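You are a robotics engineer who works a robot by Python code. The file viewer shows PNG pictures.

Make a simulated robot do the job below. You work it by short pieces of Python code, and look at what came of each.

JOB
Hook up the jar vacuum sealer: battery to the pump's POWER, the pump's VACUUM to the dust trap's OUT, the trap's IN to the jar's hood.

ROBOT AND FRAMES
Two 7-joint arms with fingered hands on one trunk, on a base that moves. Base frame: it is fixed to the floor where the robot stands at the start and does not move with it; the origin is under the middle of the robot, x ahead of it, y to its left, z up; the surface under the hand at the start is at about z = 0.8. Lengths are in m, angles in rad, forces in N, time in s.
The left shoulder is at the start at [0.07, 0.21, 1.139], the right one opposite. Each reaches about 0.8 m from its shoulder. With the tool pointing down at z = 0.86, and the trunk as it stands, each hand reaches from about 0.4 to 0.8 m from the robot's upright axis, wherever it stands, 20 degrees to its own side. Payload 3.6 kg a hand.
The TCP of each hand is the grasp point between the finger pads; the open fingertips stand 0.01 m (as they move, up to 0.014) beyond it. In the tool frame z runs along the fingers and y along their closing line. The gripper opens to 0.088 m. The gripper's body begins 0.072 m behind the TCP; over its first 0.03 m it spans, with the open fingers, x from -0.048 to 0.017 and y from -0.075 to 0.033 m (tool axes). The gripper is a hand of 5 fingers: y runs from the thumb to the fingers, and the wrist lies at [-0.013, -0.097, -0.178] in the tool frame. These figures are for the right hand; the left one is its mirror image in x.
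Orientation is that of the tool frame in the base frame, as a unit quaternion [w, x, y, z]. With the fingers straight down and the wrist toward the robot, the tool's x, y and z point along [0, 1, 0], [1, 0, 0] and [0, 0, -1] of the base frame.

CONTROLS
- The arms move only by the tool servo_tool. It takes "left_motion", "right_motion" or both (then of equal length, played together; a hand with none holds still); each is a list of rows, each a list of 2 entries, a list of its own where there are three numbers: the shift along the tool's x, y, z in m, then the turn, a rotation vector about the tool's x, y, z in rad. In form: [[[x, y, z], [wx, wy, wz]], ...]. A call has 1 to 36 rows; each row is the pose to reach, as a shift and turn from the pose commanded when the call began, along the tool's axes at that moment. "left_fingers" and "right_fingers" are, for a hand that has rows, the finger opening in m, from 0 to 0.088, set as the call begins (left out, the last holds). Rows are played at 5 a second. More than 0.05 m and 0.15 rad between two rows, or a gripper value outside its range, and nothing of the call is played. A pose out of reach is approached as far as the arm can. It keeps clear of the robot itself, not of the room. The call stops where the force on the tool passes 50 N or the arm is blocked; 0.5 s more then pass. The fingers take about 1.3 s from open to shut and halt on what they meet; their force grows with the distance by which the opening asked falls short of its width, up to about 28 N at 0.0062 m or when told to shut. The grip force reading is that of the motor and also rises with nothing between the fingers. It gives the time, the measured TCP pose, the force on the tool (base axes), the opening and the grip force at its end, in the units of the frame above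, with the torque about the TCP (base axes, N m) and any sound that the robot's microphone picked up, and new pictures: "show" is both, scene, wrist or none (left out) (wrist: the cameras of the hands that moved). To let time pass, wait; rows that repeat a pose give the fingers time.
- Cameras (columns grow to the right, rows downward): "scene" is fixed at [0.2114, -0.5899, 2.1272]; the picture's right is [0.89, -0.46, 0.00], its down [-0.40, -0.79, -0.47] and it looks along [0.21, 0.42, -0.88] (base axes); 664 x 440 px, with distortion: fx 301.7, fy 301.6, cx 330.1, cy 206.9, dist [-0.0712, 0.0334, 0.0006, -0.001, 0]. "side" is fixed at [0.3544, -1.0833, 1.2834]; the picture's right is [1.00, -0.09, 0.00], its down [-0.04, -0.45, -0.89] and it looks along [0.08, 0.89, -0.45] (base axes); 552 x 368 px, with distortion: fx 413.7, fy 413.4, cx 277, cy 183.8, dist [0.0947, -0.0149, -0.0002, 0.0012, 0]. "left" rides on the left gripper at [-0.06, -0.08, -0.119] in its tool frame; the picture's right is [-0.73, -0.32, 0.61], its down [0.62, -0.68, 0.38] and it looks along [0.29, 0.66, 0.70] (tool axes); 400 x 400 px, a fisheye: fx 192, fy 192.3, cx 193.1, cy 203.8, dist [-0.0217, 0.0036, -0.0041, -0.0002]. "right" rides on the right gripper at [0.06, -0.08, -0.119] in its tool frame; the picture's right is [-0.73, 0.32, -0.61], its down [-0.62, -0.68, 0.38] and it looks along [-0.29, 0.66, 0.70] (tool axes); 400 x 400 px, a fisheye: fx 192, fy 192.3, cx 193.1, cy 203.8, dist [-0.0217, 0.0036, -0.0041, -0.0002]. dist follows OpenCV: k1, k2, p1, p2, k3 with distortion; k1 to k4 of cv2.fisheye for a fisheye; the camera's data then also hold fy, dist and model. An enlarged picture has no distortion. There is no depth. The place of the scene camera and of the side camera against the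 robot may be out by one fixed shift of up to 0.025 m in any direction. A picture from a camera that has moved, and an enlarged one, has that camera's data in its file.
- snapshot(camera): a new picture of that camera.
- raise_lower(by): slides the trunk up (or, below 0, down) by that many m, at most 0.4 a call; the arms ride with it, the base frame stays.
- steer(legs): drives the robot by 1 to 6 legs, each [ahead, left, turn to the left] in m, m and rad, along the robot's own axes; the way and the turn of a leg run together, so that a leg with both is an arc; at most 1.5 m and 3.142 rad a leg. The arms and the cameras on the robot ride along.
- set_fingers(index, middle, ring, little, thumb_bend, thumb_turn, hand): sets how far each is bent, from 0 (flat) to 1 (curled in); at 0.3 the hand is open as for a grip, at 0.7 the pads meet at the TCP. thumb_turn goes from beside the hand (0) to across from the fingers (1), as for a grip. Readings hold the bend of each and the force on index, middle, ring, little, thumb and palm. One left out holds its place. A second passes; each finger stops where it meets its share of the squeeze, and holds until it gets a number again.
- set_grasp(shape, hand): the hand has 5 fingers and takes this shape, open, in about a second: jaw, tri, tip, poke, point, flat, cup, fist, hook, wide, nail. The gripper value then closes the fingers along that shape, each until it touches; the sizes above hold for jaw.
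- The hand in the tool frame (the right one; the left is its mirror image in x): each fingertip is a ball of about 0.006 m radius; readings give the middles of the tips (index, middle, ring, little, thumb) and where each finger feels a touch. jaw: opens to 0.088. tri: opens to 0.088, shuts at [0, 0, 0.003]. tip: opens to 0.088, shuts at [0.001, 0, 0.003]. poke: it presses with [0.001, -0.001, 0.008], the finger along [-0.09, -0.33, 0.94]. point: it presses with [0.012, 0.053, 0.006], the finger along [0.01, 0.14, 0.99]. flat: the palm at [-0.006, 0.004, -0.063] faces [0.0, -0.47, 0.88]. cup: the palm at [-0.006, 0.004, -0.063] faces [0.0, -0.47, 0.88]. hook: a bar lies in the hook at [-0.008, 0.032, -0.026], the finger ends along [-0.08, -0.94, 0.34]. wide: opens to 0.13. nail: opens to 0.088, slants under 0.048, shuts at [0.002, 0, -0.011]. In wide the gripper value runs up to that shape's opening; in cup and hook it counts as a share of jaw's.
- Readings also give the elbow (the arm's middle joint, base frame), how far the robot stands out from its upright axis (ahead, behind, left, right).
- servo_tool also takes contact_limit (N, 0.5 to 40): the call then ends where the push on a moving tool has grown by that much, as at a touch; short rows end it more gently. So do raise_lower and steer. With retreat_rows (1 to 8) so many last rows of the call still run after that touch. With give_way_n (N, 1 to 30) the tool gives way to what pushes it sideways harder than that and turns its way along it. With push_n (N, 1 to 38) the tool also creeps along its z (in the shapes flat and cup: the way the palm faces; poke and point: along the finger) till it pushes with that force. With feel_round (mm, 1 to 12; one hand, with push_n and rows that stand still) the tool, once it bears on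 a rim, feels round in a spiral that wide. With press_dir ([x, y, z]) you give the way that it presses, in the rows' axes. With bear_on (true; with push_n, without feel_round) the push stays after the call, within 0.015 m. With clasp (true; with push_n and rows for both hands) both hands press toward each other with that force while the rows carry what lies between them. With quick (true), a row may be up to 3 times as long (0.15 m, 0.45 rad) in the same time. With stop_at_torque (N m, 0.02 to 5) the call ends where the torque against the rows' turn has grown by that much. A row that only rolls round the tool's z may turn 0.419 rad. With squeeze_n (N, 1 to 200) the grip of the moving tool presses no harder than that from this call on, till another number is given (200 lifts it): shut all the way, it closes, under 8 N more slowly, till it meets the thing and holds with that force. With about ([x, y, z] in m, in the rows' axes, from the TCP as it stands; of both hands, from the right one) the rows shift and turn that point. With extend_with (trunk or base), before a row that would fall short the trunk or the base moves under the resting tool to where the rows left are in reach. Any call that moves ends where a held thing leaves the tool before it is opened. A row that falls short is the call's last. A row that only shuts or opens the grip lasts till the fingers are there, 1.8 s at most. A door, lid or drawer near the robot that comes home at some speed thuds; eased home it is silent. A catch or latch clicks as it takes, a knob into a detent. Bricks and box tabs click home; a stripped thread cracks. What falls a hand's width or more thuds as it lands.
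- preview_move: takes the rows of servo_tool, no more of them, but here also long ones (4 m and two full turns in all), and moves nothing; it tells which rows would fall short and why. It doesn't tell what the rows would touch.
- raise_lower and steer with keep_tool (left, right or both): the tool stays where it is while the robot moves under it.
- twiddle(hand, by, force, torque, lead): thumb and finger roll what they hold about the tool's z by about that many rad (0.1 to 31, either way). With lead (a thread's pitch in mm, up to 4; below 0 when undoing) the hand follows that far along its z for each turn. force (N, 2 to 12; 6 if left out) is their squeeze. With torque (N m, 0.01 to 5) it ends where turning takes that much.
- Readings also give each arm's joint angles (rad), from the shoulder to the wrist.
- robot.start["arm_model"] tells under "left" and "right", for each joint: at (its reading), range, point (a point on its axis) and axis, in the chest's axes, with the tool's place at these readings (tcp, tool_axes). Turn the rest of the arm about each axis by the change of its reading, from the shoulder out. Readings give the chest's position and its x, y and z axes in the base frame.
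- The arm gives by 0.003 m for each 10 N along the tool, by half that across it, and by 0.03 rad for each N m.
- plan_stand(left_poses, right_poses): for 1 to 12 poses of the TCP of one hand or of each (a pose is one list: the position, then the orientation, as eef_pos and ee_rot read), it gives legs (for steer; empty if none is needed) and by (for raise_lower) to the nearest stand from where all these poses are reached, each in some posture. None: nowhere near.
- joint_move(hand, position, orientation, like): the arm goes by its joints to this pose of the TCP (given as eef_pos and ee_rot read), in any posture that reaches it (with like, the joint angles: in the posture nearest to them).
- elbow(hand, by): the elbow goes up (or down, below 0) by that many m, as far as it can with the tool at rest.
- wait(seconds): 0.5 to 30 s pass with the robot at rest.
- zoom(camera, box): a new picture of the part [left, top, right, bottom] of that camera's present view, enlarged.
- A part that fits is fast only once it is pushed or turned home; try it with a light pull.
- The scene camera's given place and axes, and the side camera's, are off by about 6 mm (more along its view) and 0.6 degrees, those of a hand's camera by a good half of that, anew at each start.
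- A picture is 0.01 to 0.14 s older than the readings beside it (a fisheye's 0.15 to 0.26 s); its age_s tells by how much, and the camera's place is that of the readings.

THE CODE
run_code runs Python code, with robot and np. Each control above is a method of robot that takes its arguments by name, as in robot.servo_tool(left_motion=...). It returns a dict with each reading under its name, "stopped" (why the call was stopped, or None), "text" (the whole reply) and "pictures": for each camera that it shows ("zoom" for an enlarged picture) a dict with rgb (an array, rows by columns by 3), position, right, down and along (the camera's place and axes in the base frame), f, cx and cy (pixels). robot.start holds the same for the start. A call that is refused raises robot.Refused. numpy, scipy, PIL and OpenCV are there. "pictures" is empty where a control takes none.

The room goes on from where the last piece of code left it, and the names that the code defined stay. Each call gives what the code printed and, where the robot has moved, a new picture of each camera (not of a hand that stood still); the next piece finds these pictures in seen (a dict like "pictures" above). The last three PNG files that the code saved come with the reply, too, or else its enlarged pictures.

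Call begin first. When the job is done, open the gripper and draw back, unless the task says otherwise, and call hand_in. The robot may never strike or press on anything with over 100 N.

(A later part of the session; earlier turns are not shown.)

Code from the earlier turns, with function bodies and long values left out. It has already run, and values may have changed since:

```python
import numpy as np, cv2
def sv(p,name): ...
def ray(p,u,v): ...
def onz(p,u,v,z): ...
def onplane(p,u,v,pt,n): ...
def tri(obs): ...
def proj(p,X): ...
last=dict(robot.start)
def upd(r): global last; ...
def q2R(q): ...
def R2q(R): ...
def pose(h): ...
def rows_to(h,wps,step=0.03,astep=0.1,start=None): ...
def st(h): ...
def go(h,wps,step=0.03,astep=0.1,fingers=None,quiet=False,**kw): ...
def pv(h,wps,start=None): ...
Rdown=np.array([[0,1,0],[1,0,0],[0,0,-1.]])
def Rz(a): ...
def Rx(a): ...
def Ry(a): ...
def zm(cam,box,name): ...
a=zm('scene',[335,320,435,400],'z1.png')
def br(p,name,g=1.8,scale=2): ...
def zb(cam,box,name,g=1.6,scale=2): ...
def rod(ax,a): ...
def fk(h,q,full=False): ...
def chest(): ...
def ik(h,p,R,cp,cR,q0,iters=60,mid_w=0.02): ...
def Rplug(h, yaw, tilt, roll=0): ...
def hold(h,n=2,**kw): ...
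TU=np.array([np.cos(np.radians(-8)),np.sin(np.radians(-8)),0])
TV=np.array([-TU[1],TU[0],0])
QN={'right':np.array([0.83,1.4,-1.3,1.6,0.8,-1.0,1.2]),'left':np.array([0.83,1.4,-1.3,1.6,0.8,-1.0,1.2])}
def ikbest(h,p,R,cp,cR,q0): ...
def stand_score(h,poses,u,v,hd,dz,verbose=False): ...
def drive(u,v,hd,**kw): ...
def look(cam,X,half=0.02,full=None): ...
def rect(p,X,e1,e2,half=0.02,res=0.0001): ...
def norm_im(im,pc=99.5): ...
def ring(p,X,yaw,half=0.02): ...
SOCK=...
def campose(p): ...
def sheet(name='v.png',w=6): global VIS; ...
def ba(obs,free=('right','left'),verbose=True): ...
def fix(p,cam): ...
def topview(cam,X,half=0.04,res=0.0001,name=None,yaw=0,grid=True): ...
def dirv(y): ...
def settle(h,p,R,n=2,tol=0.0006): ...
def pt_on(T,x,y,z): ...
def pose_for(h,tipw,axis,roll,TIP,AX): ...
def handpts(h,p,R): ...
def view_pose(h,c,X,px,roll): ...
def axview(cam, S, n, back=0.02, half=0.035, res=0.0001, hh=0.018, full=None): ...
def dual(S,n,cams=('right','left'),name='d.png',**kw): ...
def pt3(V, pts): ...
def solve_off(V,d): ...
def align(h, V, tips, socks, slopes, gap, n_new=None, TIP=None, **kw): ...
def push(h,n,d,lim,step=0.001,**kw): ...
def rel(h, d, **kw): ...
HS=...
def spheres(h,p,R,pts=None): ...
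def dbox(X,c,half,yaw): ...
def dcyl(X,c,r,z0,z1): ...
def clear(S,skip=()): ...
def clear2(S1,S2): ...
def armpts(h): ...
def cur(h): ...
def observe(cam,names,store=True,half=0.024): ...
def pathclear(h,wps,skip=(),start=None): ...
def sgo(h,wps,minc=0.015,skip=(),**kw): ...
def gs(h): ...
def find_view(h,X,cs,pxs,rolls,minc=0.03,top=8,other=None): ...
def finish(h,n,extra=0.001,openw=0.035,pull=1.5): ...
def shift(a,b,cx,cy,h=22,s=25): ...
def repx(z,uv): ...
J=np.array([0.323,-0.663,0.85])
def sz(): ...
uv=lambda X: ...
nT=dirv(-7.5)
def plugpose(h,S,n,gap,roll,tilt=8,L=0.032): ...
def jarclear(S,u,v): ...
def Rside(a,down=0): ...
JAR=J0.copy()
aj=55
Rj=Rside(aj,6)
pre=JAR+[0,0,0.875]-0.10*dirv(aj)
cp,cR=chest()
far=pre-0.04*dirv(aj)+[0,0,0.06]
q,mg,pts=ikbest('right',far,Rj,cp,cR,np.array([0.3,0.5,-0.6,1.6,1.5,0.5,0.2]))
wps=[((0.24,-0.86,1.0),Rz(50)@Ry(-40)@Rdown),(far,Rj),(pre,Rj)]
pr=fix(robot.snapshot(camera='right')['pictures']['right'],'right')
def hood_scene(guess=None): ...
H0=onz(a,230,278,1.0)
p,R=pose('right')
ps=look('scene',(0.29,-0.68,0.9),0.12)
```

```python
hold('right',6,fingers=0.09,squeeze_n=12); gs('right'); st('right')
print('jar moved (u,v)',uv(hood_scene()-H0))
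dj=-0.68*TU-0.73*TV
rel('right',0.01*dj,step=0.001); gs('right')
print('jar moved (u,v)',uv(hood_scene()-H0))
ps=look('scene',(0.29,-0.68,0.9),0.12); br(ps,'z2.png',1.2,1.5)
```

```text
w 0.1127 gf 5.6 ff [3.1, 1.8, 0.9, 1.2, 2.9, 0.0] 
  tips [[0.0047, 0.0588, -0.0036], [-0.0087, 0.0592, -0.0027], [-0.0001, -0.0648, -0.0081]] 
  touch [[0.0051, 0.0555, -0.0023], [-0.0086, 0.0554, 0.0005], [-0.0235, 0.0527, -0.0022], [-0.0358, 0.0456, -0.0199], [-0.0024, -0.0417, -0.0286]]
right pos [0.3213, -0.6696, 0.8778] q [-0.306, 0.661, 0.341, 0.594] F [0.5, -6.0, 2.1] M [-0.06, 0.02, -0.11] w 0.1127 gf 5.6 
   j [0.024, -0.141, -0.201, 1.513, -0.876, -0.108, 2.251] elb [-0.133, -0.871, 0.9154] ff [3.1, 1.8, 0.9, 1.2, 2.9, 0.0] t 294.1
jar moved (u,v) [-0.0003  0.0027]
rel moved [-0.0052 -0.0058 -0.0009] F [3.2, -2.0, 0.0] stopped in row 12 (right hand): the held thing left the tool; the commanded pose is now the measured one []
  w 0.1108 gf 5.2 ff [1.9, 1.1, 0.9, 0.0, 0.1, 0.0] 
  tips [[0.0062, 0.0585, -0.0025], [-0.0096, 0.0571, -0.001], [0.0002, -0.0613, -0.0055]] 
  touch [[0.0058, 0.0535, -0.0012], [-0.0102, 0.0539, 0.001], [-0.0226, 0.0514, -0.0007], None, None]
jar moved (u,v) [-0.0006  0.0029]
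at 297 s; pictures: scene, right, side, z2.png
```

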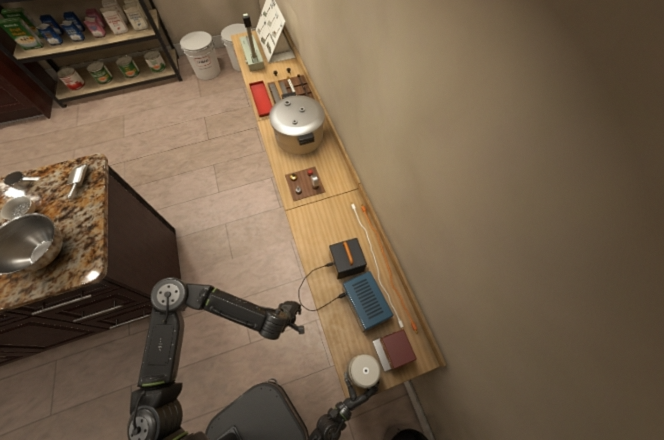

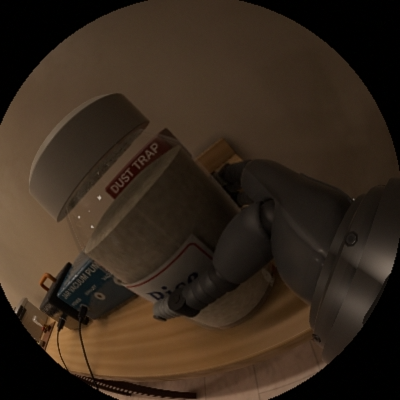

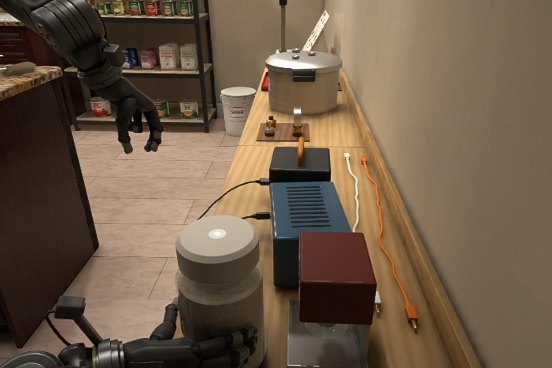

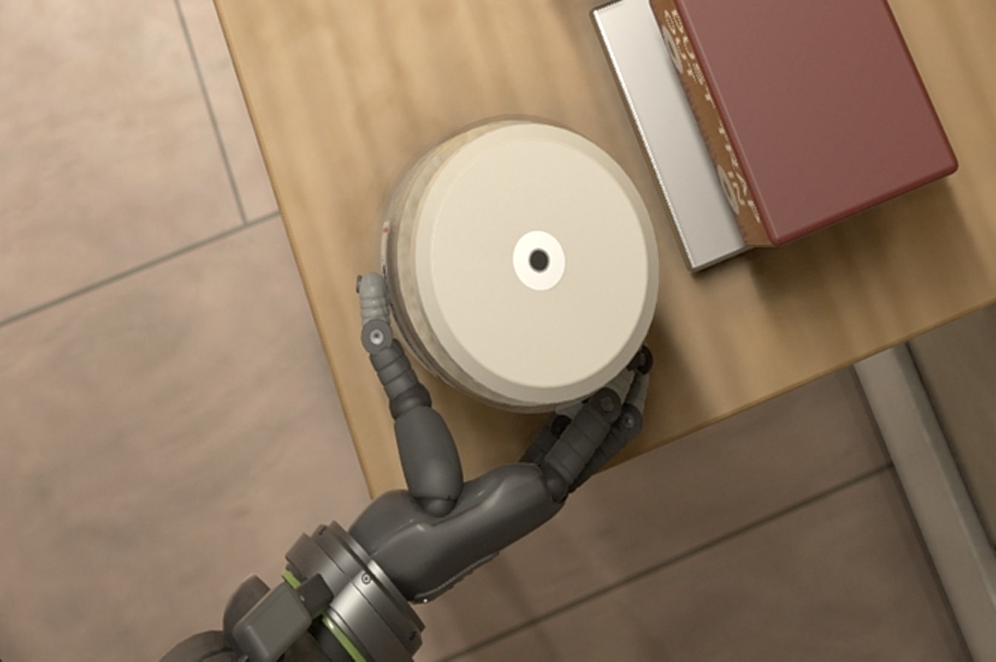

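```python
hold('right',6,fingers=0.09,squeeze_n=20); gs('right'); st('right')
print('jar moved (u,v)',uv(hood_scene()-H0))
rel('right',0.008*dj,step=0.001); gs('right')
print('jar moved (u,v)',uv(hood_scene()-H0))
ps=look('scene',(0.29,-0.68,0.9),0.12); br(ps,'z2.png',1.2,1.5)
```

```text
w 0.1035 gf 5.2 ff [3.0, 2.0, 0.6, 0.4, 0.6, 0.0] 
  tips [[0.0048, 0.057, -0.0019], [-0.01, 0.0565, 0.0003], [0.0001, -0.0576, -0.004]] 
  touch [[0.0061, 0.0527, -0.0002], [-0.0089, 0.0527, 0.0017], [-0.0239, 0.0509, -0.0011], [-0.0344, 0.0453, -0.0133], [0.0008, -0.0532, -0.0014]]
right pos [0.3165, -0.6757, 0.8764] q [-0.307, 0.66, 0.342, 0.594] F [3.3, -3.5, 0.6] M [-0.07, -0.05, -0.02] w 0.1035 gf 5.2 
   j [0.016, -0.063, -0.271, 1.543, -1.056, -0.161, 2.512] elb [-0.128, -0.8915, 0.9127] ff [3.0, 2.0, 0.6, 0.4, 0.6, 0.0] t 298.8
jar moved (u,v) [-0.0006  0.0029]
rel moved [-0.0031 -0.0018  0.0008] F [2.8, -2.3, 0.3] stopped in row 6 (right hand): the held thing left the tool; the commanded pose is now the measured one []
  w 0.1031 gf 4.5 ff [2.3, 1.4, 0.2, 0.1, 0.0, 0.0] 
  tips [[0.0052, 0.0555, -0.0012], [-0.0094, 0.056, 0.0001], [0.0, -0.0569, -0.0034]] 
  touch [[0.0053, 0.0523, 0.0003], [-0.0085, 0.0524, 0.0028], None, None, None]
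jar moved (u,v) [-0.0006  0.0029]
at 302 s; pictures: scene, right, side, z2.png
```

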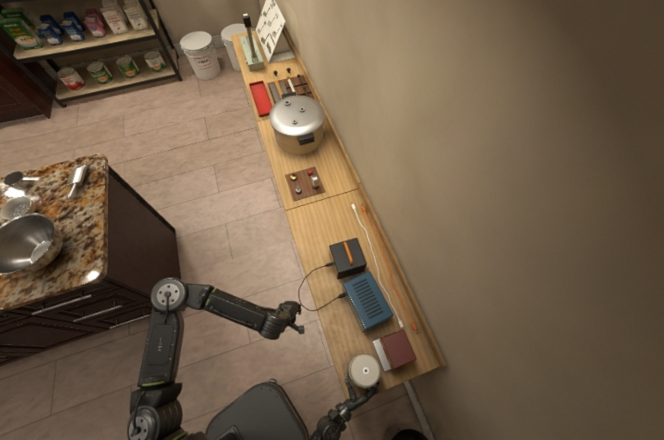

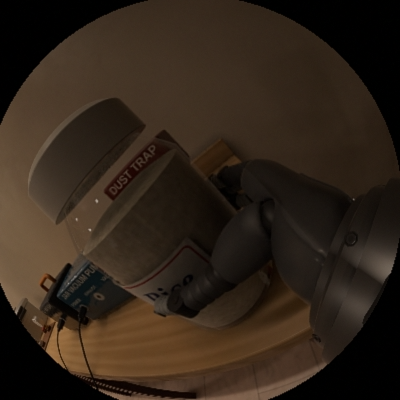

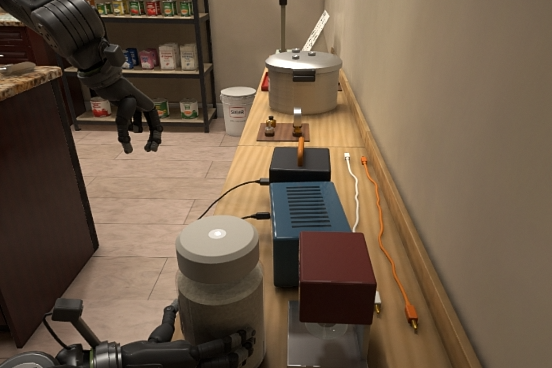

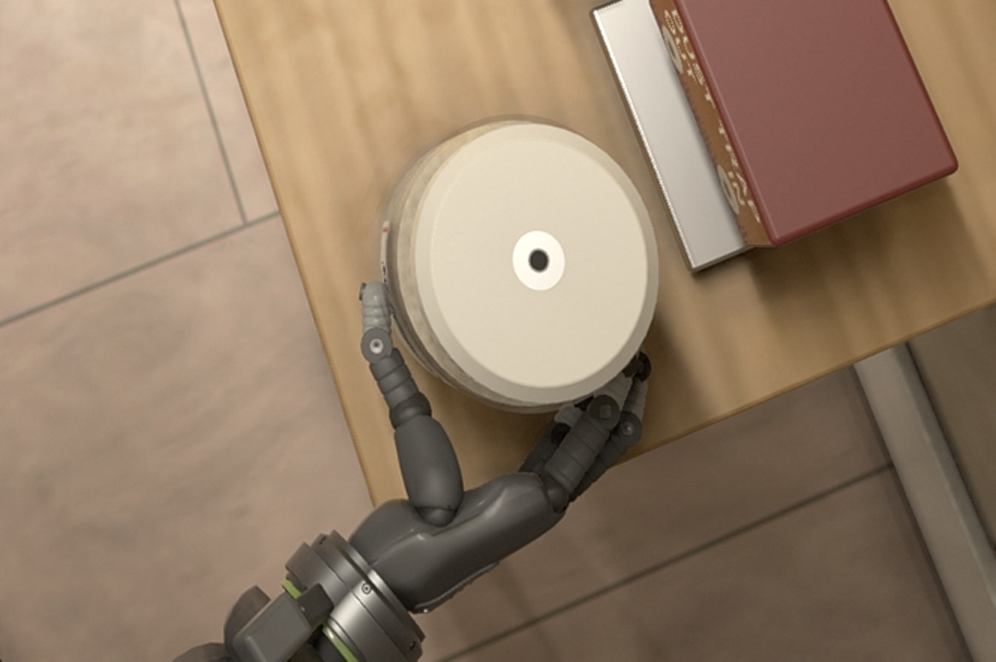

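```python
hold('right',5,fingers=0.13,squeeze_n=200)
p,R=pose('right'); go('right',(p-0.05*dirv(aj),R),step=0.008,quiet=True)
sgo('right',(far,Rj),step=0.02)
print('jar moved (u,v)',uv(hood_scene()-H0))
upd(robot.set_grasp(shape='tri',hand='right')); hold('right',4,fingers=0.03)
wps=[((0.24,-0.87,1.0),Rz(50)@Ry(-40)@Rdown),((0.25,-0.93,1.05),Rplug('right',60,10,10))]
pv('right',wps)
```

```text
Traceback (most recent call last):
  File "code70", line 4, in <module>
    sgo('right',(far,Rj),step=0.02)
    ~~~^^^^^^^^^^^^^^^^^^^^^^^^^^^^
  File "code35", line 27, in sgo
    if c[0]<minc or b2<0.01: raise Exception('path clearance %s other arm %s'%(c,b2))
                             ^^^^^^^^^^^^^^^^^^^^^^^^^^^^^^^^^^^^^^^^^^^^^^^^^^^^^^^^
Exception: path clearance (0.009, 'jar') other arm 0.318
at 306 s; pictures: scene, right, side
```

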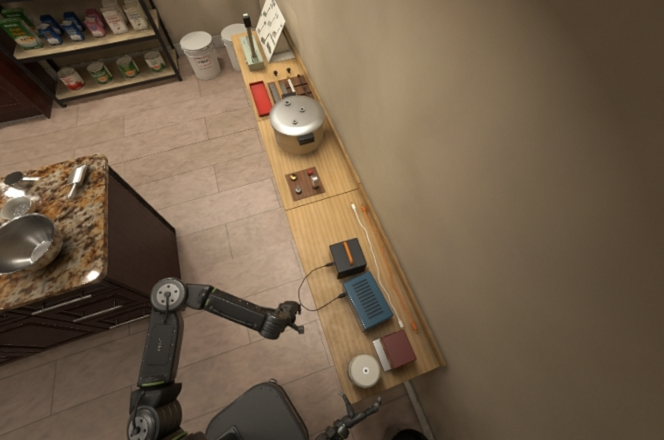

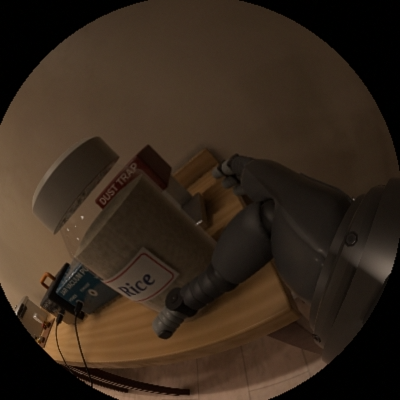

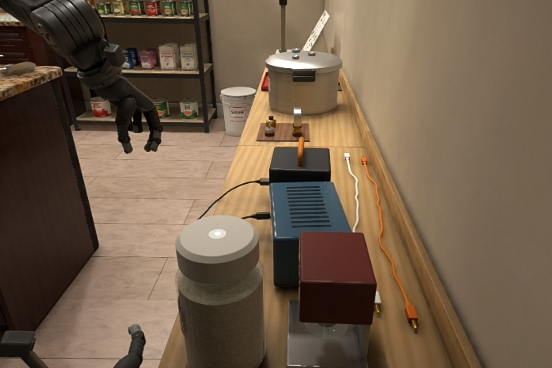

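```python
sgo('right',(far,Rj),step=0.02,minc=0.005)
print('jar moved (u,v)',uv(hood_scene()-H0))
upd(robot.set_grasp(shape='tri',hand='right')); hold('right',4,fingers=0.03)
wps=[((0.24,-0.87,1.0),Rz(50)@Ry(-40)@Rdown),((0.25,-0.95,1.05),Rplug('right',70,10,10))]
pv('right',wps)
sgo('right',wps,step=0.02,astep=0.1)
```

```text
right pos [0.2425, -0.7815, 0.9345] q [-0.308, 0.661, 0.342, 0.592] F [-0.2, -0.3, 0.0] M [-0.08, 0.01, -0.01] w 0.13 gf 0.2 
   j [-0.225, 0.417, -0.353, 2.065, -0.761, -0.408, 2.562] elb [-0.1758, -1.0444, 0.935] ff [0.0, 0.0, 0.1, 0.0, 0.0, 0.0] t 307.9
  clr (0.009, 'jar') 0.318 now (0.076, 'jar') []
jar moved (u,v) [-0.0006  0.0029]
every row is in reach
right fingertips at the last pose, as now bent (base frame): [[0.272, -0.949, 1.045], [0.266, -0.963, 1.041], [0.242, -0.977, 1.092], [0.238, -0.986, 1.097], [0.23, -0.941, 1.051]]
right pos [0.2494, -0.9509, 1.0495] q [-0.122, 0.817, 0.563, 0.023] F [0.4, 0.0, 0.4] M [0.01, -0.02, -0.03] w 0.0283 gf 0.0 
   j [1.365, 1.339, -1.285, 2.164, 1.145, -1.412, 1.426] elb [-0.0099, -1.1963, 1.2111] ff [0.0, 0.0, 0.0, 0.0, 0.0, 0.0] t 317.9
  clr (0.078, 'jar') 0.348 now (0.231, 'jar') []
at 318 s; pictures: scene, right, side, 485_zoom.png
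```

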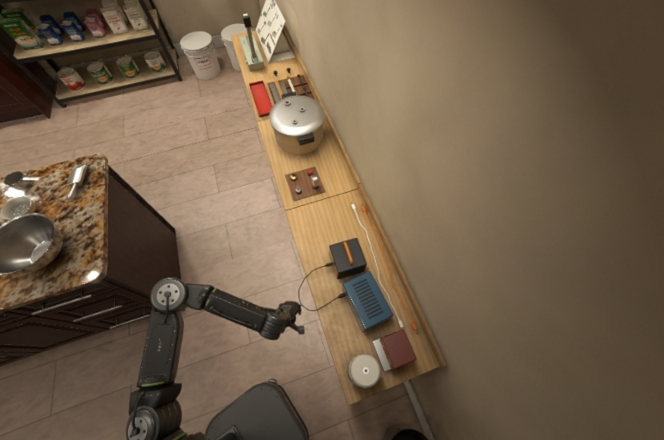

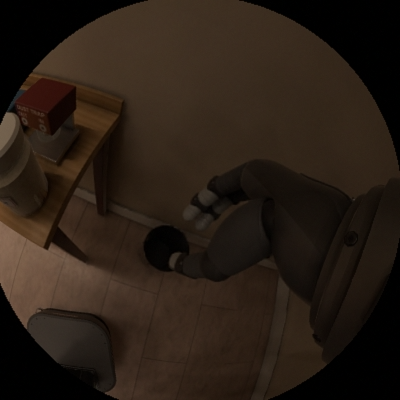

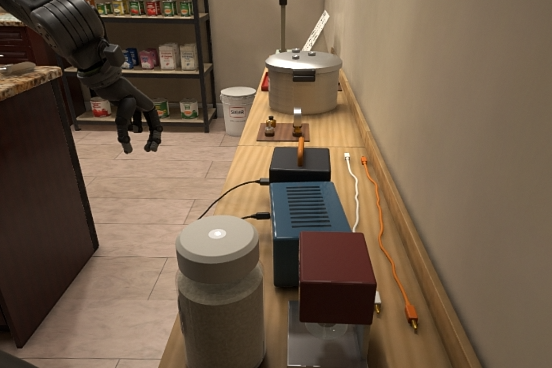

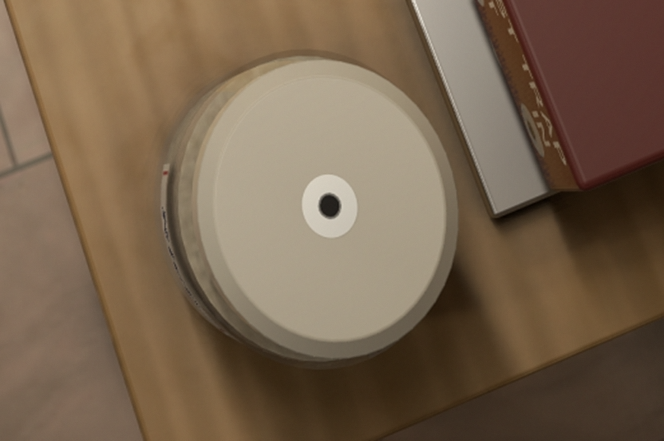

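```python
JAR=0.4115*TU-0.6125*TV
ph=-112; dj=dirv(ph)
def Rpush(hd,t): return Rz(hd)@Ry(-t)@Rdown
for t in(15,22):
    Rq=Rpush(ph,t); p0=JAR-0.105*dj+[0,0,0.838]
    print(t,clear(spheres('left',p0,Rq)),clear(spheres('left',p0+0.06*dj,Rq),('jar',)),clear(spheres('left',p0,Rq),('jar','table')))
Rq=Rpush(ph,20)
poses=[(p0+[0,0,0.15],Rq),(p0,Rq),(p0+0.06*dj,Rq)]
QN['left']=np.array([1.0,0.6,-1.5,1.6,0.5,-0.8,0.5])
for v in(-0.55,-0.45,-0.35):
    for dz in(0.08,0.15):
        print(v,dz,stand_score('left',poses,-0.06,v,-8,dz,verbose=(dz==0.15)).round(2))
```

```text
15 (-0.01, 'pump') (0.005, 'pump') (-0.01, 'pump')
22 (-0.018, 'pump') (-0.007, 'pump') (-0.018, 'pump')
-0.55 0.08 [0.41 0.42 0.52]
   [ 0.362 -0.566  0.988] mg 0.43 [ 1.27  0.59 -1.63  1.33  2.43 -0.98 -1.53] elb [ 0.24 -0.23  1.21] wr [ 0.43 -0.43  1.12]
   [ 0.362 -0.566  0.838] mg 0.36 [ 1.01  0.34 -1.64  0.8   2.51 -1.06 -1.92] elb [ 0.22 -0.3   1.13] wr [ 0.43 -0.43  0.97]
   [ 0.339 -0.622  0.838] mg 0.46 [ 0.98  0.27 -1.59  0.86  2.4  -0.96 -1.81] elb [ 0.22 -0.32  1.12] wr [ 0.41 -0.49  0.97]
-0.55 0.15 [0.43 0.36 0.46]
-0.45 0.08 [0.51 0.5  0.53]
   [ 0.362 -0.566  0.988] mg 0.52 [ 1.25  0.35 -1.6   1.23  2.34 -0.89 -1.39] elb [ 0.27 -0.2   1.19] wr [ 0.43 -0.43  1.12]
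   [ 0.362 -0.566  0.838] mg 0.41 [ 1.    0.08 -1.61  0.62  2.45 -1.   -1.85] elb [ 0.23 -0.28  1.12] wr [ 0.43 -0.43  0.97]
   [ 0.339 -0.622  0.838] mg 0.35 [ 0.96 -0.05 -1.53  0.55  2.33 -0.97 -1.78] elb [ 0.22 -0.32  1.11] wr [ 0.41 -0.49  0.97]
-0.45 0.15 [0.52 0.41 0.35]
-0.35 0.08 [0.51 0.33 0.09]
   [ 0.362 -0.566  0.988] mg 0.45 [ 1.23  0.05 -1.57  0.98  2.28 -0.87 -1.33] elb [ 0.28 -0.19  1.19] wr [ 0.43 -0.43  1.12]
   [ 0.362 -0.566  0.838] mg -1.00 [ 0.95 -0.29 -1.37  0.2   2.22 -1.06 -1.87] elb [ 0.21 -0.28  1.13] wr [ 0.41 -0.42  0.98]
   [ 0.339 -0.622  0.838] mg -1.00 [ 0.95 -0.37 -1.62  0.14  2.47 -0.97 -1.86] elb [ 0.19 -0.31  1.13] wr [ 0.39 -0.45  0.97]
-0.35 0.15 [ 0.45 -1.   -1.  ]
at 318 s; pictures: none, as the robot has not moved
```

```python
def Rpush(hd,t,lean=0): return Rz(hd)@Rx(lean)@Ry(-t)@Rdown
for ph in(-102,-110):
  dj=dirv(ph)
  for t in(12,20):
    for lean in(0,12,24):
        Rq=Rpush(ph,t,lean); p0=JAR-0.10*dj+[0,0,0.845]+0.008*dirv(ph+90)
        S=spheres('left',p0,Rq); d=dcyl(S[:,:3],JAR[:2],0.055,0.8,1.0)-S[:,3]; i=d.argmin()
        print(ph,t,lean,clear(S,('jar','table')),clear(spheres('left',p0+0.06*dj,Rq),('jar',)),'jar',d.min().round(3),i,S[i,:3].round(3),'next',np.sort(d)[1:4].round(3),np.argsort(d)[1:4])
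```

```text
-102 12 0 (0.003, 'pump') (0.018, 'pump') jar 0.013 3 [ 0.338 -0.589  0.87 ] next [0.014 0.02  0.021] [4 0 1]
-102 12 12 (0.017, 'pump') (0.029, 'pump') jar 0.013 3 [ 0.333 -0.588  0.868] next [0.013 0.02  0.021] [4 0 1]
-102 12 24 (0.031, 'pump') (0.032, 'table') jar 0.013 4 [ 0.343 -0.59   0.871] next [0.013 0.02  0.021] [3 0 1]
-102 20 0 (-0.006, 'pump') (0.006, 'pump') jar 0.017 3 [ 0.339 -0.585  0.873] next [0.018 0.02  0.022] [4 0 1]
-102 20 12 (0.008, 'pump') (0.018, 'pump') jar 0.017 3 [ 0.333 -0.584  0.871] next [0.017 0.02  0.022] [4 0 1]
-102 20 24 (0.022, 'pump') (0.03, 'table') jar 0.017 4 [ 0.343 -0.586  0.874] next [0.017 0.02  0.021] [3 0 1]
-110 12 0 (-0.004, 'pump') (0.017, 'pump') jar 0.013 3 [ 0.349 -0.592  0.87 ] next [0.014 0.02  0.021] [4 0 1]
-110 12 12 (0.005, 'pump') (0.023, 'pump') jar 0.013 3 [ 0.344 -0.59   0.868] next [0.013 0.02  0.021] [4 0 1]
-110 12 24 (0.013, 'pump') (0.032, 'table') jar 0.013 4 [ 0.353 -0.593  0.871] next [0.013 0.02  0.021] [3 0 1]
-110 20 0 (-0.011, 'pump') (0.002, 'pump') jar 0.017 3 [ 0.35  -0.588  0.873] next [0.018 0.02  0.022] [4 0 1]
-110 20 12 (-0.005, 'pump') (0.01, 'pump') jar 0.017 3 [ 0.344 -0.586  0.871] next [0.017 0.02  0.022] [4 0 1]
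-110 20 24 (0.003, 'pump') (0.019, 'pump') jar 0.017 4 [ 0.353 -0.589  0.874] next [0.017 0.02  0.021] [3 0 1]
at 318 s; pictures: none, as the robot has not moved
```

```python
r=upd(robot.raise_lower(by=0.08))
drive(-0.06,-0.52,-8)
ph=-104; dj=dirv(ph); Rq=Rpush(ph,12,22); p0=JAR-0.10*dj+[0,0,0.843]+0.008*dirv(ph+90)
hold('left',3,fingers=0.02)
st('left')
p,R=pose('left')
wps=[((0.36,-0.45,1.08),Rz(-30)@Rdown),(p0-0.01*dj+[0,0,0.14],Rq),(p0,Rq)]
pv('left',wps+[(p0+0.06*dj,Rq)]); print(pathclear('left',wps))
```

```text
drive None [-0.135, -0.505, -0.139] want [-0.1318 -0.5066] -0.13962634015954636 [0.542, 0.267, 0.529, 0.571]
left pos [0.3973, -0.3356, 1.0916] q [0.019, 0.429, 0.889, -0.158] F [0.6, -0.3, -0.5] M [-0.03, -0.01, 0.0] w 0.0196 gf 0.1 
   j [1.934, 1.014, -2.047, 2.04, 1.244, -1.29, 1.946] elb [0.1766, -0.0904, 1.3461] ff [0.0, 0.1, 0.0, 0.0, 0.1, 0.0] t 325.0
every row is in reach
left fingertips at the last pose, as now bent (base frame): [[0.33, -0.642, 0.839], [0.343, -0.646, 0.845], [0.347, -0.614, 0.89], [0.353, -0.613, 0.898], [0.346, -0.614, 0.835]]
((0.012, 'jar'), 0.297)
at 325 s; pictures: scene, right, left, side
```

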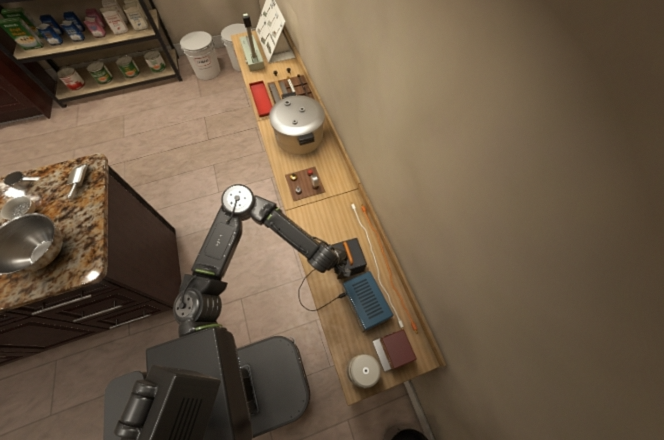

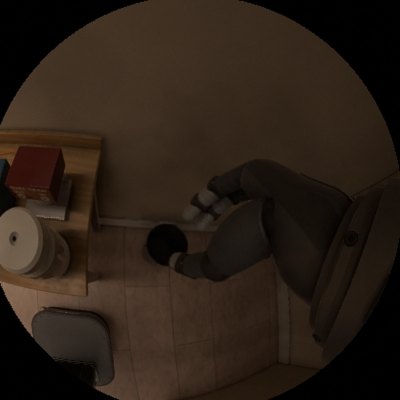

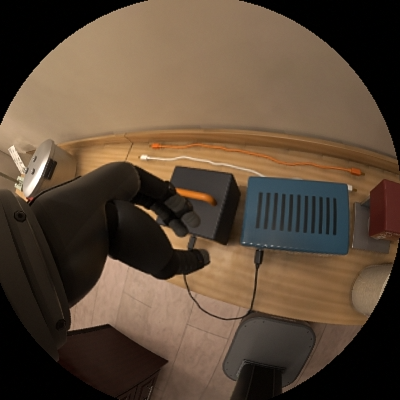

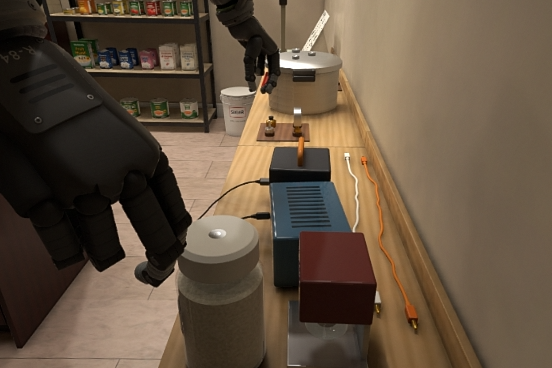

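```python
sgo('left',wps[:2],step=0.025,astep=0.1)
sgo('left',[(p0-0.005*dj,Rq)],step=0.015,minc=0.011); upd(robot.wait(seconds=0.5))
r=push('left',dj,0.035,1.8,step=0.002); gs('left'); st('left')
print('jar moved (u,v)',uv(hood_scene()-H0))
ps=look('scene',(0.32,-0.62,0.9),0.13); br(ps,'z2.png',1.2,1.5)
```

```text
left pos [0.3563, -0.5609, 0.9811] q [0.124, 0.967, -0.138, 0.176] F [0.7, 1.0, 0.2] M [0.0, 0.02, -0.02] w 0.0194 gf 0.1 
   j [1.749, 0.506, -2.375, 1.772, 0.515, 0.147, 0.483] elb [0.2591, -0.2167, 1.3252] ff [0.1, 0.0, 0.1, 0.0, 0.1, 0.1] t 330.9
  clr (0.022, 'jar') 0.297 now (0.02, 'jar') []
left pos [0.3557, -0.5638, 0.8431] q [0.124, 0.967, -0.138, 0.176] F [1.0, 0.2, -0.4] M [0.01, -0.02, 0.0] w 0.0194 gf 0.0 
   j [1.309, 0.431, -2.236, 1.407, 0.426, 0.215, 0.326] elb [0.2558, -0.2393, 1.2024] ff [0.0, 0.0, 0.0, 0.0, 0.1, 0.0] t 333.5
  clr (0.017, 'jar') 0.299 now (0.017, 'jar') []
STOPPED stopped in row 8 (left hand): the force on the tool changed by as much as was asked; the commanded pose now lies on the row's line, as far along as the tool got
moved 0.0101 F [0.5, 1.9, -0.4] Fn -2.0 M [-0.03, -0.03, -0.03] gf 0.0 []
  w 0.0189 gf 0.0 ff [0.0, 1.5, 0.0, 0.1, 0.1, 0.0] 
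  tips [[-0.0075, 0.0153, 0.0024], [0.0079, 0.015, 0.002], [-0.0002, -0.0164, 0.0031]] 
  touch [None, [0.0066, 0.0452, -0.0256], None, None, None]
left pos [0.3537, -0.5742, 0.843] q [0.125, 0.966, -0.138, 0.177] F [0.5, 1.9, -0.4] M [-0.03, -0.03, -0.03] w 0.0189 gf 0.0 
   j [1.3, 0.41, -2.225, 1.398, 0.428, 0.201, 0.332] elb [0.2551, -0.2468, 1.2015] ff [0.0, 1.5, 0.0, 0.1, 0.1, 0.0] t 336.1
jar moved (u,v) [-0.0008  0.0027]
at 336 s; pictures: scene, left, side, z2.png
```

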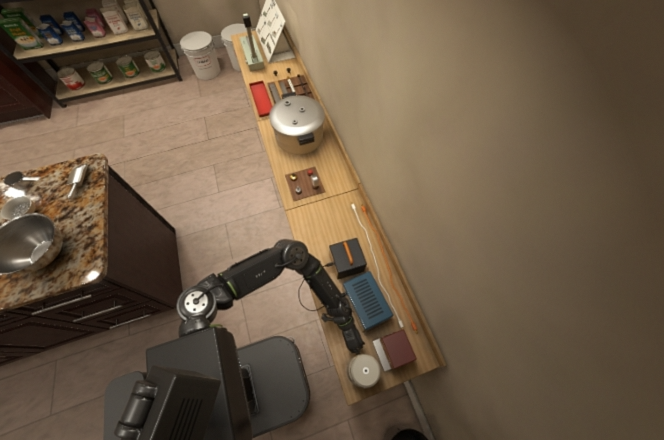

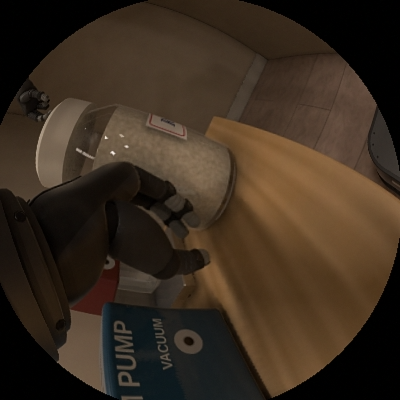

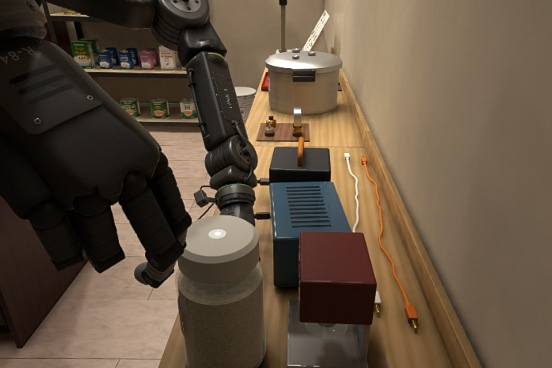

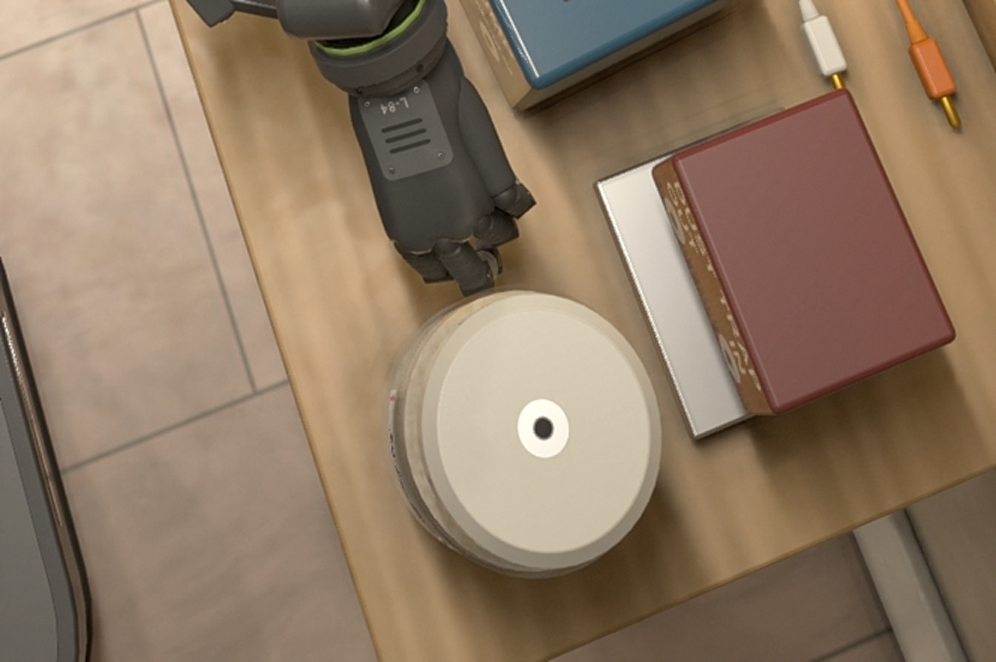

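```python
HS[4]=[-0.007,0.037,-0.025,0.009]; HS[3]=[0.009,0.031,-0.022,0.009]
ps_,_=pose('left'); h0=hood_scene()
for i in range(5):
    rel('left',0.009*dj,step=0.0015)
    p,_=pose('left'); hh=hood_scene(JAR+(p-ps_)); dh=hh-h0
    print('   hand',round((p-ps_)@dj,4),'hood',round(dh@dj,4),'total (u,v)',uv(hh-H0))
    if dh@dj>(p-ps_)@dj+0.004 or np.linalg.norm((hh-H0)[:2])>0.030: break
rel('left',-0.02*dj,step=0.002)
hh=hood_scene(JAR+(p-ps_)); print(uv(hh-H0))
JORG=0.412*TU-0.615*TV
JAR=JORG+(hh-H0); print(uv(JAR))
ps=look('scene',(0.32,-0.66,0.9),0.13); br(ps,'z2.png',1.2,1.5)
```

```text
rel moved [-0.0019 -0.0045  0.0001] F [1.6, 5.1, -0.4] None []
   hand 0.0048 hood 0.0069 total (u,v) [-0.0015 -0.0043]
rel moved [-0.0016 -0.0094  0.0013] F [1.2, 6.0, 0.0] None []
   hand 0.0143 hood 0.0151 total (u,v) [-0.0022 -0.0123]
rel moved [-0.0028 -0.0086 -0.0017] F [2.8, 6.6, 1.6] None []
   hand 0.0234 hood 0.0237 total (u,v) [-0.0031 -0.0209]
rel moved [-0.0017 -0.0083  0.0001] F [0.5, 6.3, -0.7] None []
   hand 0.0318 hood 0.0335 total (u,v) [-0.0039 -0.0307]
rel moved [0.0031 0.0183 0.0011] F [0.4, 0.1, 0.0] None []
[-0.0039 -0.0307]
[ 0.4081 -0.6457]
at 346 s; pictures: scene, left, side, z2.png
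```

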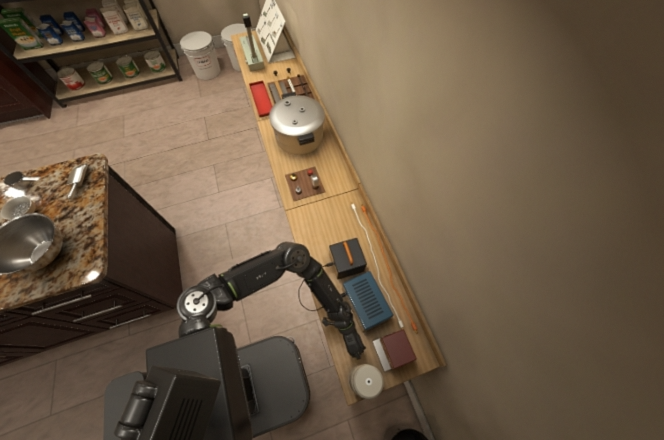

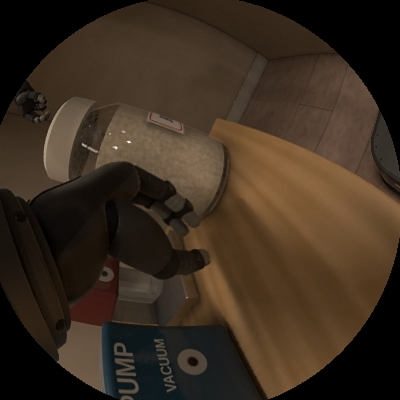

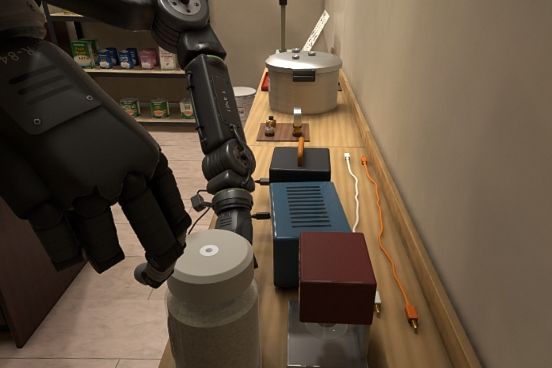

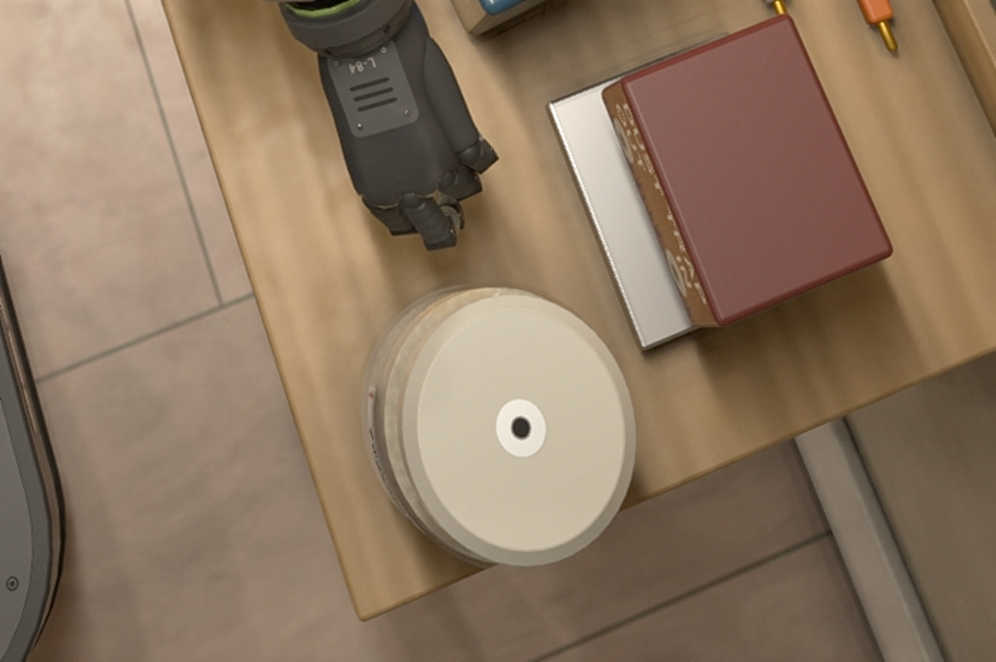

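```python
for (u,v) in [tuple(uv(JAR)),(0.398,-0.652),(0.39,-0.655)]:
    row=[]
    for ro in (-10,-20,-25,-30):
        S=spheres('right',*plugpose('right',SOCK['OUT'][0],nT,0.006,ro)); S3=spheres('right',*plugpose('right',SOCK['OUT'][0],nT,0.03,ro)); S2=spheres('right',*plugpose('right',SOCK['OUT'][0],nT,-0.016,ro))
        c_=clear(S2,('jar','trap'))
        row.append('%d: %.0f %.0f (%s %.0f)'%(ro,1000*jarclear(S,u,v),1000*jarclear(S3,u,v),c_[1],c_[0]*1000))
    print(u,v,' | '.join(row))
for ph2 in(-125,-135,-145):
  for t in(12,0):
    for lean in(0,22,35):
        d2=dirv(ph2); Rq2=Rpush(ph,t,lean); Rq2=Rz(ph2-ph-0)@Rq2 if False else Rq2
        cpt=JAR-0.066*d2; S0_=spheres('left',np.zeros(3),Rq2); p2=cpt-S0_[4,:3]*[1,1,0]+[0,0,0.843]
        S=spheres('left',p2,Rq2); d=dcyl(S[:,:3],JAR[:2],0.055,0.8,1.0)-S[:,3]
        print(ph2,t,lean,p2,clear(S,('jar','table')),np.sort(d)[:3].round(3),np.argsort(d)[:3])
```

```text
0.4081 -0.6457 -10: 14 -1 (pump 35) | -20: 19 4 (pump 26) | -25: 21 7 (pump 21) | -30: 24 10 (pump 15)
0.398 -0.652 -10: 23 10 (pump 35) | -20: 29 15 (pump 26) | -25: 32 18 (pump 21) | -30: 35 21 (pump 15)
0.39 -0.655 -10: 29 17 (pump 35) | -20: 35 22 (pump 26) | -25: 38 25 (pump 21) | -30: 40 28 (pump 15)
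-125 12 0 [ 0.3528 -0.6103  0.843 ] (0.001, 'pump') [0.002 0.003 0.013] [4 3 0]
-125 12 22 [ 0.365  -0.6134  0.843 ] (0.013, 'pump') [0.002 0.004 0.016] [4 3 7]
-125 12 35 [ 0.3719 -0.6151  0.843 ] (0.02, 'pump') [0.002 0.004 0.016] [4 3 7]
-125 0 0 [ 0.3543 -0.6045  0.843 ] (0.017, 'pump') [0.002 0.004 0.01 ] [4 3 7]
-125 0 22 [ 0.3639 -0.6069  0.843 ] (0.029, 'pump') [0.002 0.004 0.01 ] [4 3 7]
-125 0 35 [ 0.3694 -0.6083  0.843 ] (0.036, 'pump') [0.002 0.005 0.01 ] [4 3 7]
-135 12 0 [ 0.3616 -0.6177  0.843 ] (0.004, 'pump') [0.    0.002 0.01 ] [3 4 0]
-135 12 22 [ 0.3738 -0.6208  0.843 ] (0.01, 'pump') [0.001 0.002 0.011] [3 4 7]
-135 12 35 [ 0.3808 -0.6225  0.843 ] (0.014, 'pump') [0.002 0.002 0.011] [4 3 7]
-135 0 0 [ 0.3631 -0.6119  0.843 ] (0.016, 'pump') [0.001 0.002 0.007] [3 4 7]
-135 0 22 [ 0.3727 -0.6143  0.843 ] (0.027, 'pump') [0.002 0.002 0.005] [3 4 7]
-135 0 35 [ 0.3782 -0.6157  0.843 ] (0.031, 'pump') [0.002 0.003 0.005] [4 3 7]
-145 12 0 [ 0.369  -0.6265  0.843 ] (0.005, 'pump') [-0.003  0.002  0.007] [3 4 0]
-145 12 22 [ 0.3812 -0.6296  0.843 ] (0.01, 'pump') [-0.001  0.002  0.006] [3 4 7]
-145 12 35 [ 0.3881 -0.6313  0.843 ] (0.012, 'pump') [-0.     0.002  0.006] [3 4 7]
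-145 0 0 [ 0.3705 -0.6207  0.843 ] (0.008, 'trap') [-0.002  0.002  0.004] [3 4 7]
-145 0 22 [ 0.3801 -0.6231  0.843 ] (0.022, 'trap') [-0.001  0.     0.002] [3 7 4]
-145 0 35 [ 0.3856 -0.6245  0.843 ] (0.027, 'trap') [-0.001  0.     0.002] [7 3 4]
at 346 s; pictures: none, as the robot has not moved
```

```python
d2=dirv(-145); Rq2=Rpush(-110,5,28); S0_=spheres('left',np.zeros(3),Rq2)
p2=JAR-0.078*d2-S0_[4,:3]*[1,1,0]+[0,0,0.843]
print(pathclear('left',(p2,Rq2)),clear(spheres('left',p2,Rq2),('jar','table')))
sgo('left',(p2,Rq2),step=0.008,astep=0.05,minc=0.006)
d3=dirv(-150)
r=push('left',d3,0.025,1.8,step=0.002); gs('left')
ps_,_=pose('left')
for i in range(4):
    rel('left',0.006*d3,step=0.0015)
    p,_=pose('left'); hh=hood_scene(JAR+(p-ps_)); J=JORG+hh-H0
    print('   hand',round((p-ps_)@d3,4),'jar',uv(J),np.linalg.norm((hh-H0)[:2]))
    if J@TU<0.398 or J@TV<-0.654: break
rel('left',-0.015*d3,step=0.002)
JAR=JORG+hood_scene(J)-H0; print(uv(JAR))
p,R=pose('left')
sgo('left',[(p+0.02*TV,R),(p+0.03*TV+[-0.02,0,0.2],R)],step=0.02,minc=0.003)
```

```text
((0.002, 'pump'), 0.317) (0.002, 'pump')
Traceback (most recent call last):
  File "code78", line 5, in <module>
    sgo('left',(p2,Rq2),step=0.008,astep=0.05,minc=0.006)
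    ~~~^^^^^^^^^^^^^^^^^^^^^^^^^^^^^^^^^^^^^^^^^^^^^^^^^^
  File "code35", line 27, in sgo
    if c[0]<minc or b2<0.01: raise Exception('path clearance %s other arm %s'%(c,b2))
                             ^^^^^^^^^^^^^^^^^^^^^^^^^^^^^^^^^^^^^^^^^^^^^^^^^^^^^^^^
Exception: path clearance (0.002, 'pump') other arm 0.317
at 346 s; pictures: none, as the robot has not moved
```

```python
Rq2=Rpush(-102,0,32); S0_=spheres('left',np.zeros(3),Rq2); d2=dirv(-140)
p2=JAR-0.076*d2-S0_[4,:3]*[1,1,0]+[0,0,0.843]
S=spheres('left',p2,Rq2); d=dcyl(S[:,:3],JAR[:2],0.055,0.8,1.0)-S[:,3]
print(pathclear('left',(p2,Rq2),('jar',)),clear(S,('jar','table')),np.sort(d)[:4].round(3),np.argsort(d)[:4])
assert pathclear('left',(p2,Rq2),('jar',))[0][0]>0.011
sgo('left',(p2,Rq2),step=0.008,astep=0.05,minc=0.005)
d3=dirv(-148)
r=push('left',d3,0.025,1.8,step=0.002); gs('left')
ps_,_=pose('left')
for i in range(4):
    rel('left',0.006*d3,step=0.0015)
    p,_=pose('left'); hh=hood_scene(JAR+(p-ps_)); J=JORG+hh-H0
    print('   hand',round((p-ps_)@d3,4),'jar',uv(J),np.linalg.norm((hh-H0)[:2]))
    if J@TU<0.399 or J@TV<-0.653: break
rel('left',-0.012*d3,step=0.002)
JAR=JORG+hood_scene(J)-H0; print(uv(JAR))
p,R=pose('left')
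sgo('left',[(p+0.015*TV-0.01*TU,R),(p+0.03*TV+[-0.02,0,0.2],R)],step=0.02,minc=0.002)
```

```text
((0.022, 'pump'), 0.315) (0.022, 'pump') [0.01  0.011 0.012 0.016] [7 3 4 8]
left pos [0.3874, -0.6153, 0.8421] q [0.029, 0.956, -0.102, 0.273] F [-0.8, 0.7, 0.2] M [-0.01, -0.01, -0.02] w 0.02 gf 0.0 
   j [1.236, 0.297, -2.087, 1.367, 0.367, -0.187, 0.288] elb [0.2529, -0.2828, 1.1871] ff [0.1, 0.0, 0.0, 0.1, 0.1, 0.0] t 347.9
  clr (0.009, 'jar') 0.315 now (0.007, 'jar') []
STOPPED stopped in row 7 (left hand): the force on the tool changed by as much as was asked; the commanded pose now lies on the row's line, as far along as the tool got
moved 0.0067 F [0.8, 0.8, 0.4] Fn -1.1 M [-0.03, 0.0, 0.02] gf 0.0 []
  w 0.0192 gf 0.0 ff [0.1, 0.2, 0.0, 0.0, 0.1, 0.0] 
  tips [[-0.007, 0.0143, 0.0025], [0.0076, 0.0168, 0.0038], [-0.0002, -0.0164, 0.0031]] 
  touch [None, [0.0075, 0.0458, -0.0256], None, None, None]
rel moved [-0.004  -0.0013 -0.0016] F [4.5, 4.7, 2.2] None []
   hand 0.0041 jar [ 0.4063 -0.6475] 0.03301532722925738
rel moved [-0.0054 -0.0033 -0.001 ] F [3.6, 5.5, -0.3] None []
   hand 0.0104 jar [ 0.4036 -0.6525] 0.03843326044986238
rel moved [-0.0041 -0.0021 -0.0001] F [5.4, 4.8, 0.6] None []
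   hand 0.015 jar [ 0.4007 -0.656 ] 0.042563387562842815
rel moved [0.0083 0.0036 0.    ] F [-0.1, -0.8, -0.1] None []
[ 0.4007 -0.6561]
left pos [0.3581, -0.5932, 1.0414] q [0.03, 0.957, -0.102, 0.272] F [-0.3, 0.4, 0.1] M [0.03, 0.04, 0.01] w 0.0193 gf 0.0 
   j [1.808, 0.473, -2.18, 1.955, 0.726, -0.365, 0.293] elb [0.2614, -0.2304, 1.351] ff [0.0, 0.0, 0.0, 0.1, 0.1, 0.0] t 359.3
  clr (0.012, 'jar') 0.237 now (0.054, 'jar') []
at 359 s; pictures: scene, left, side, 532_zoom.png, 535_zoom.png, 538_zoom.png
```

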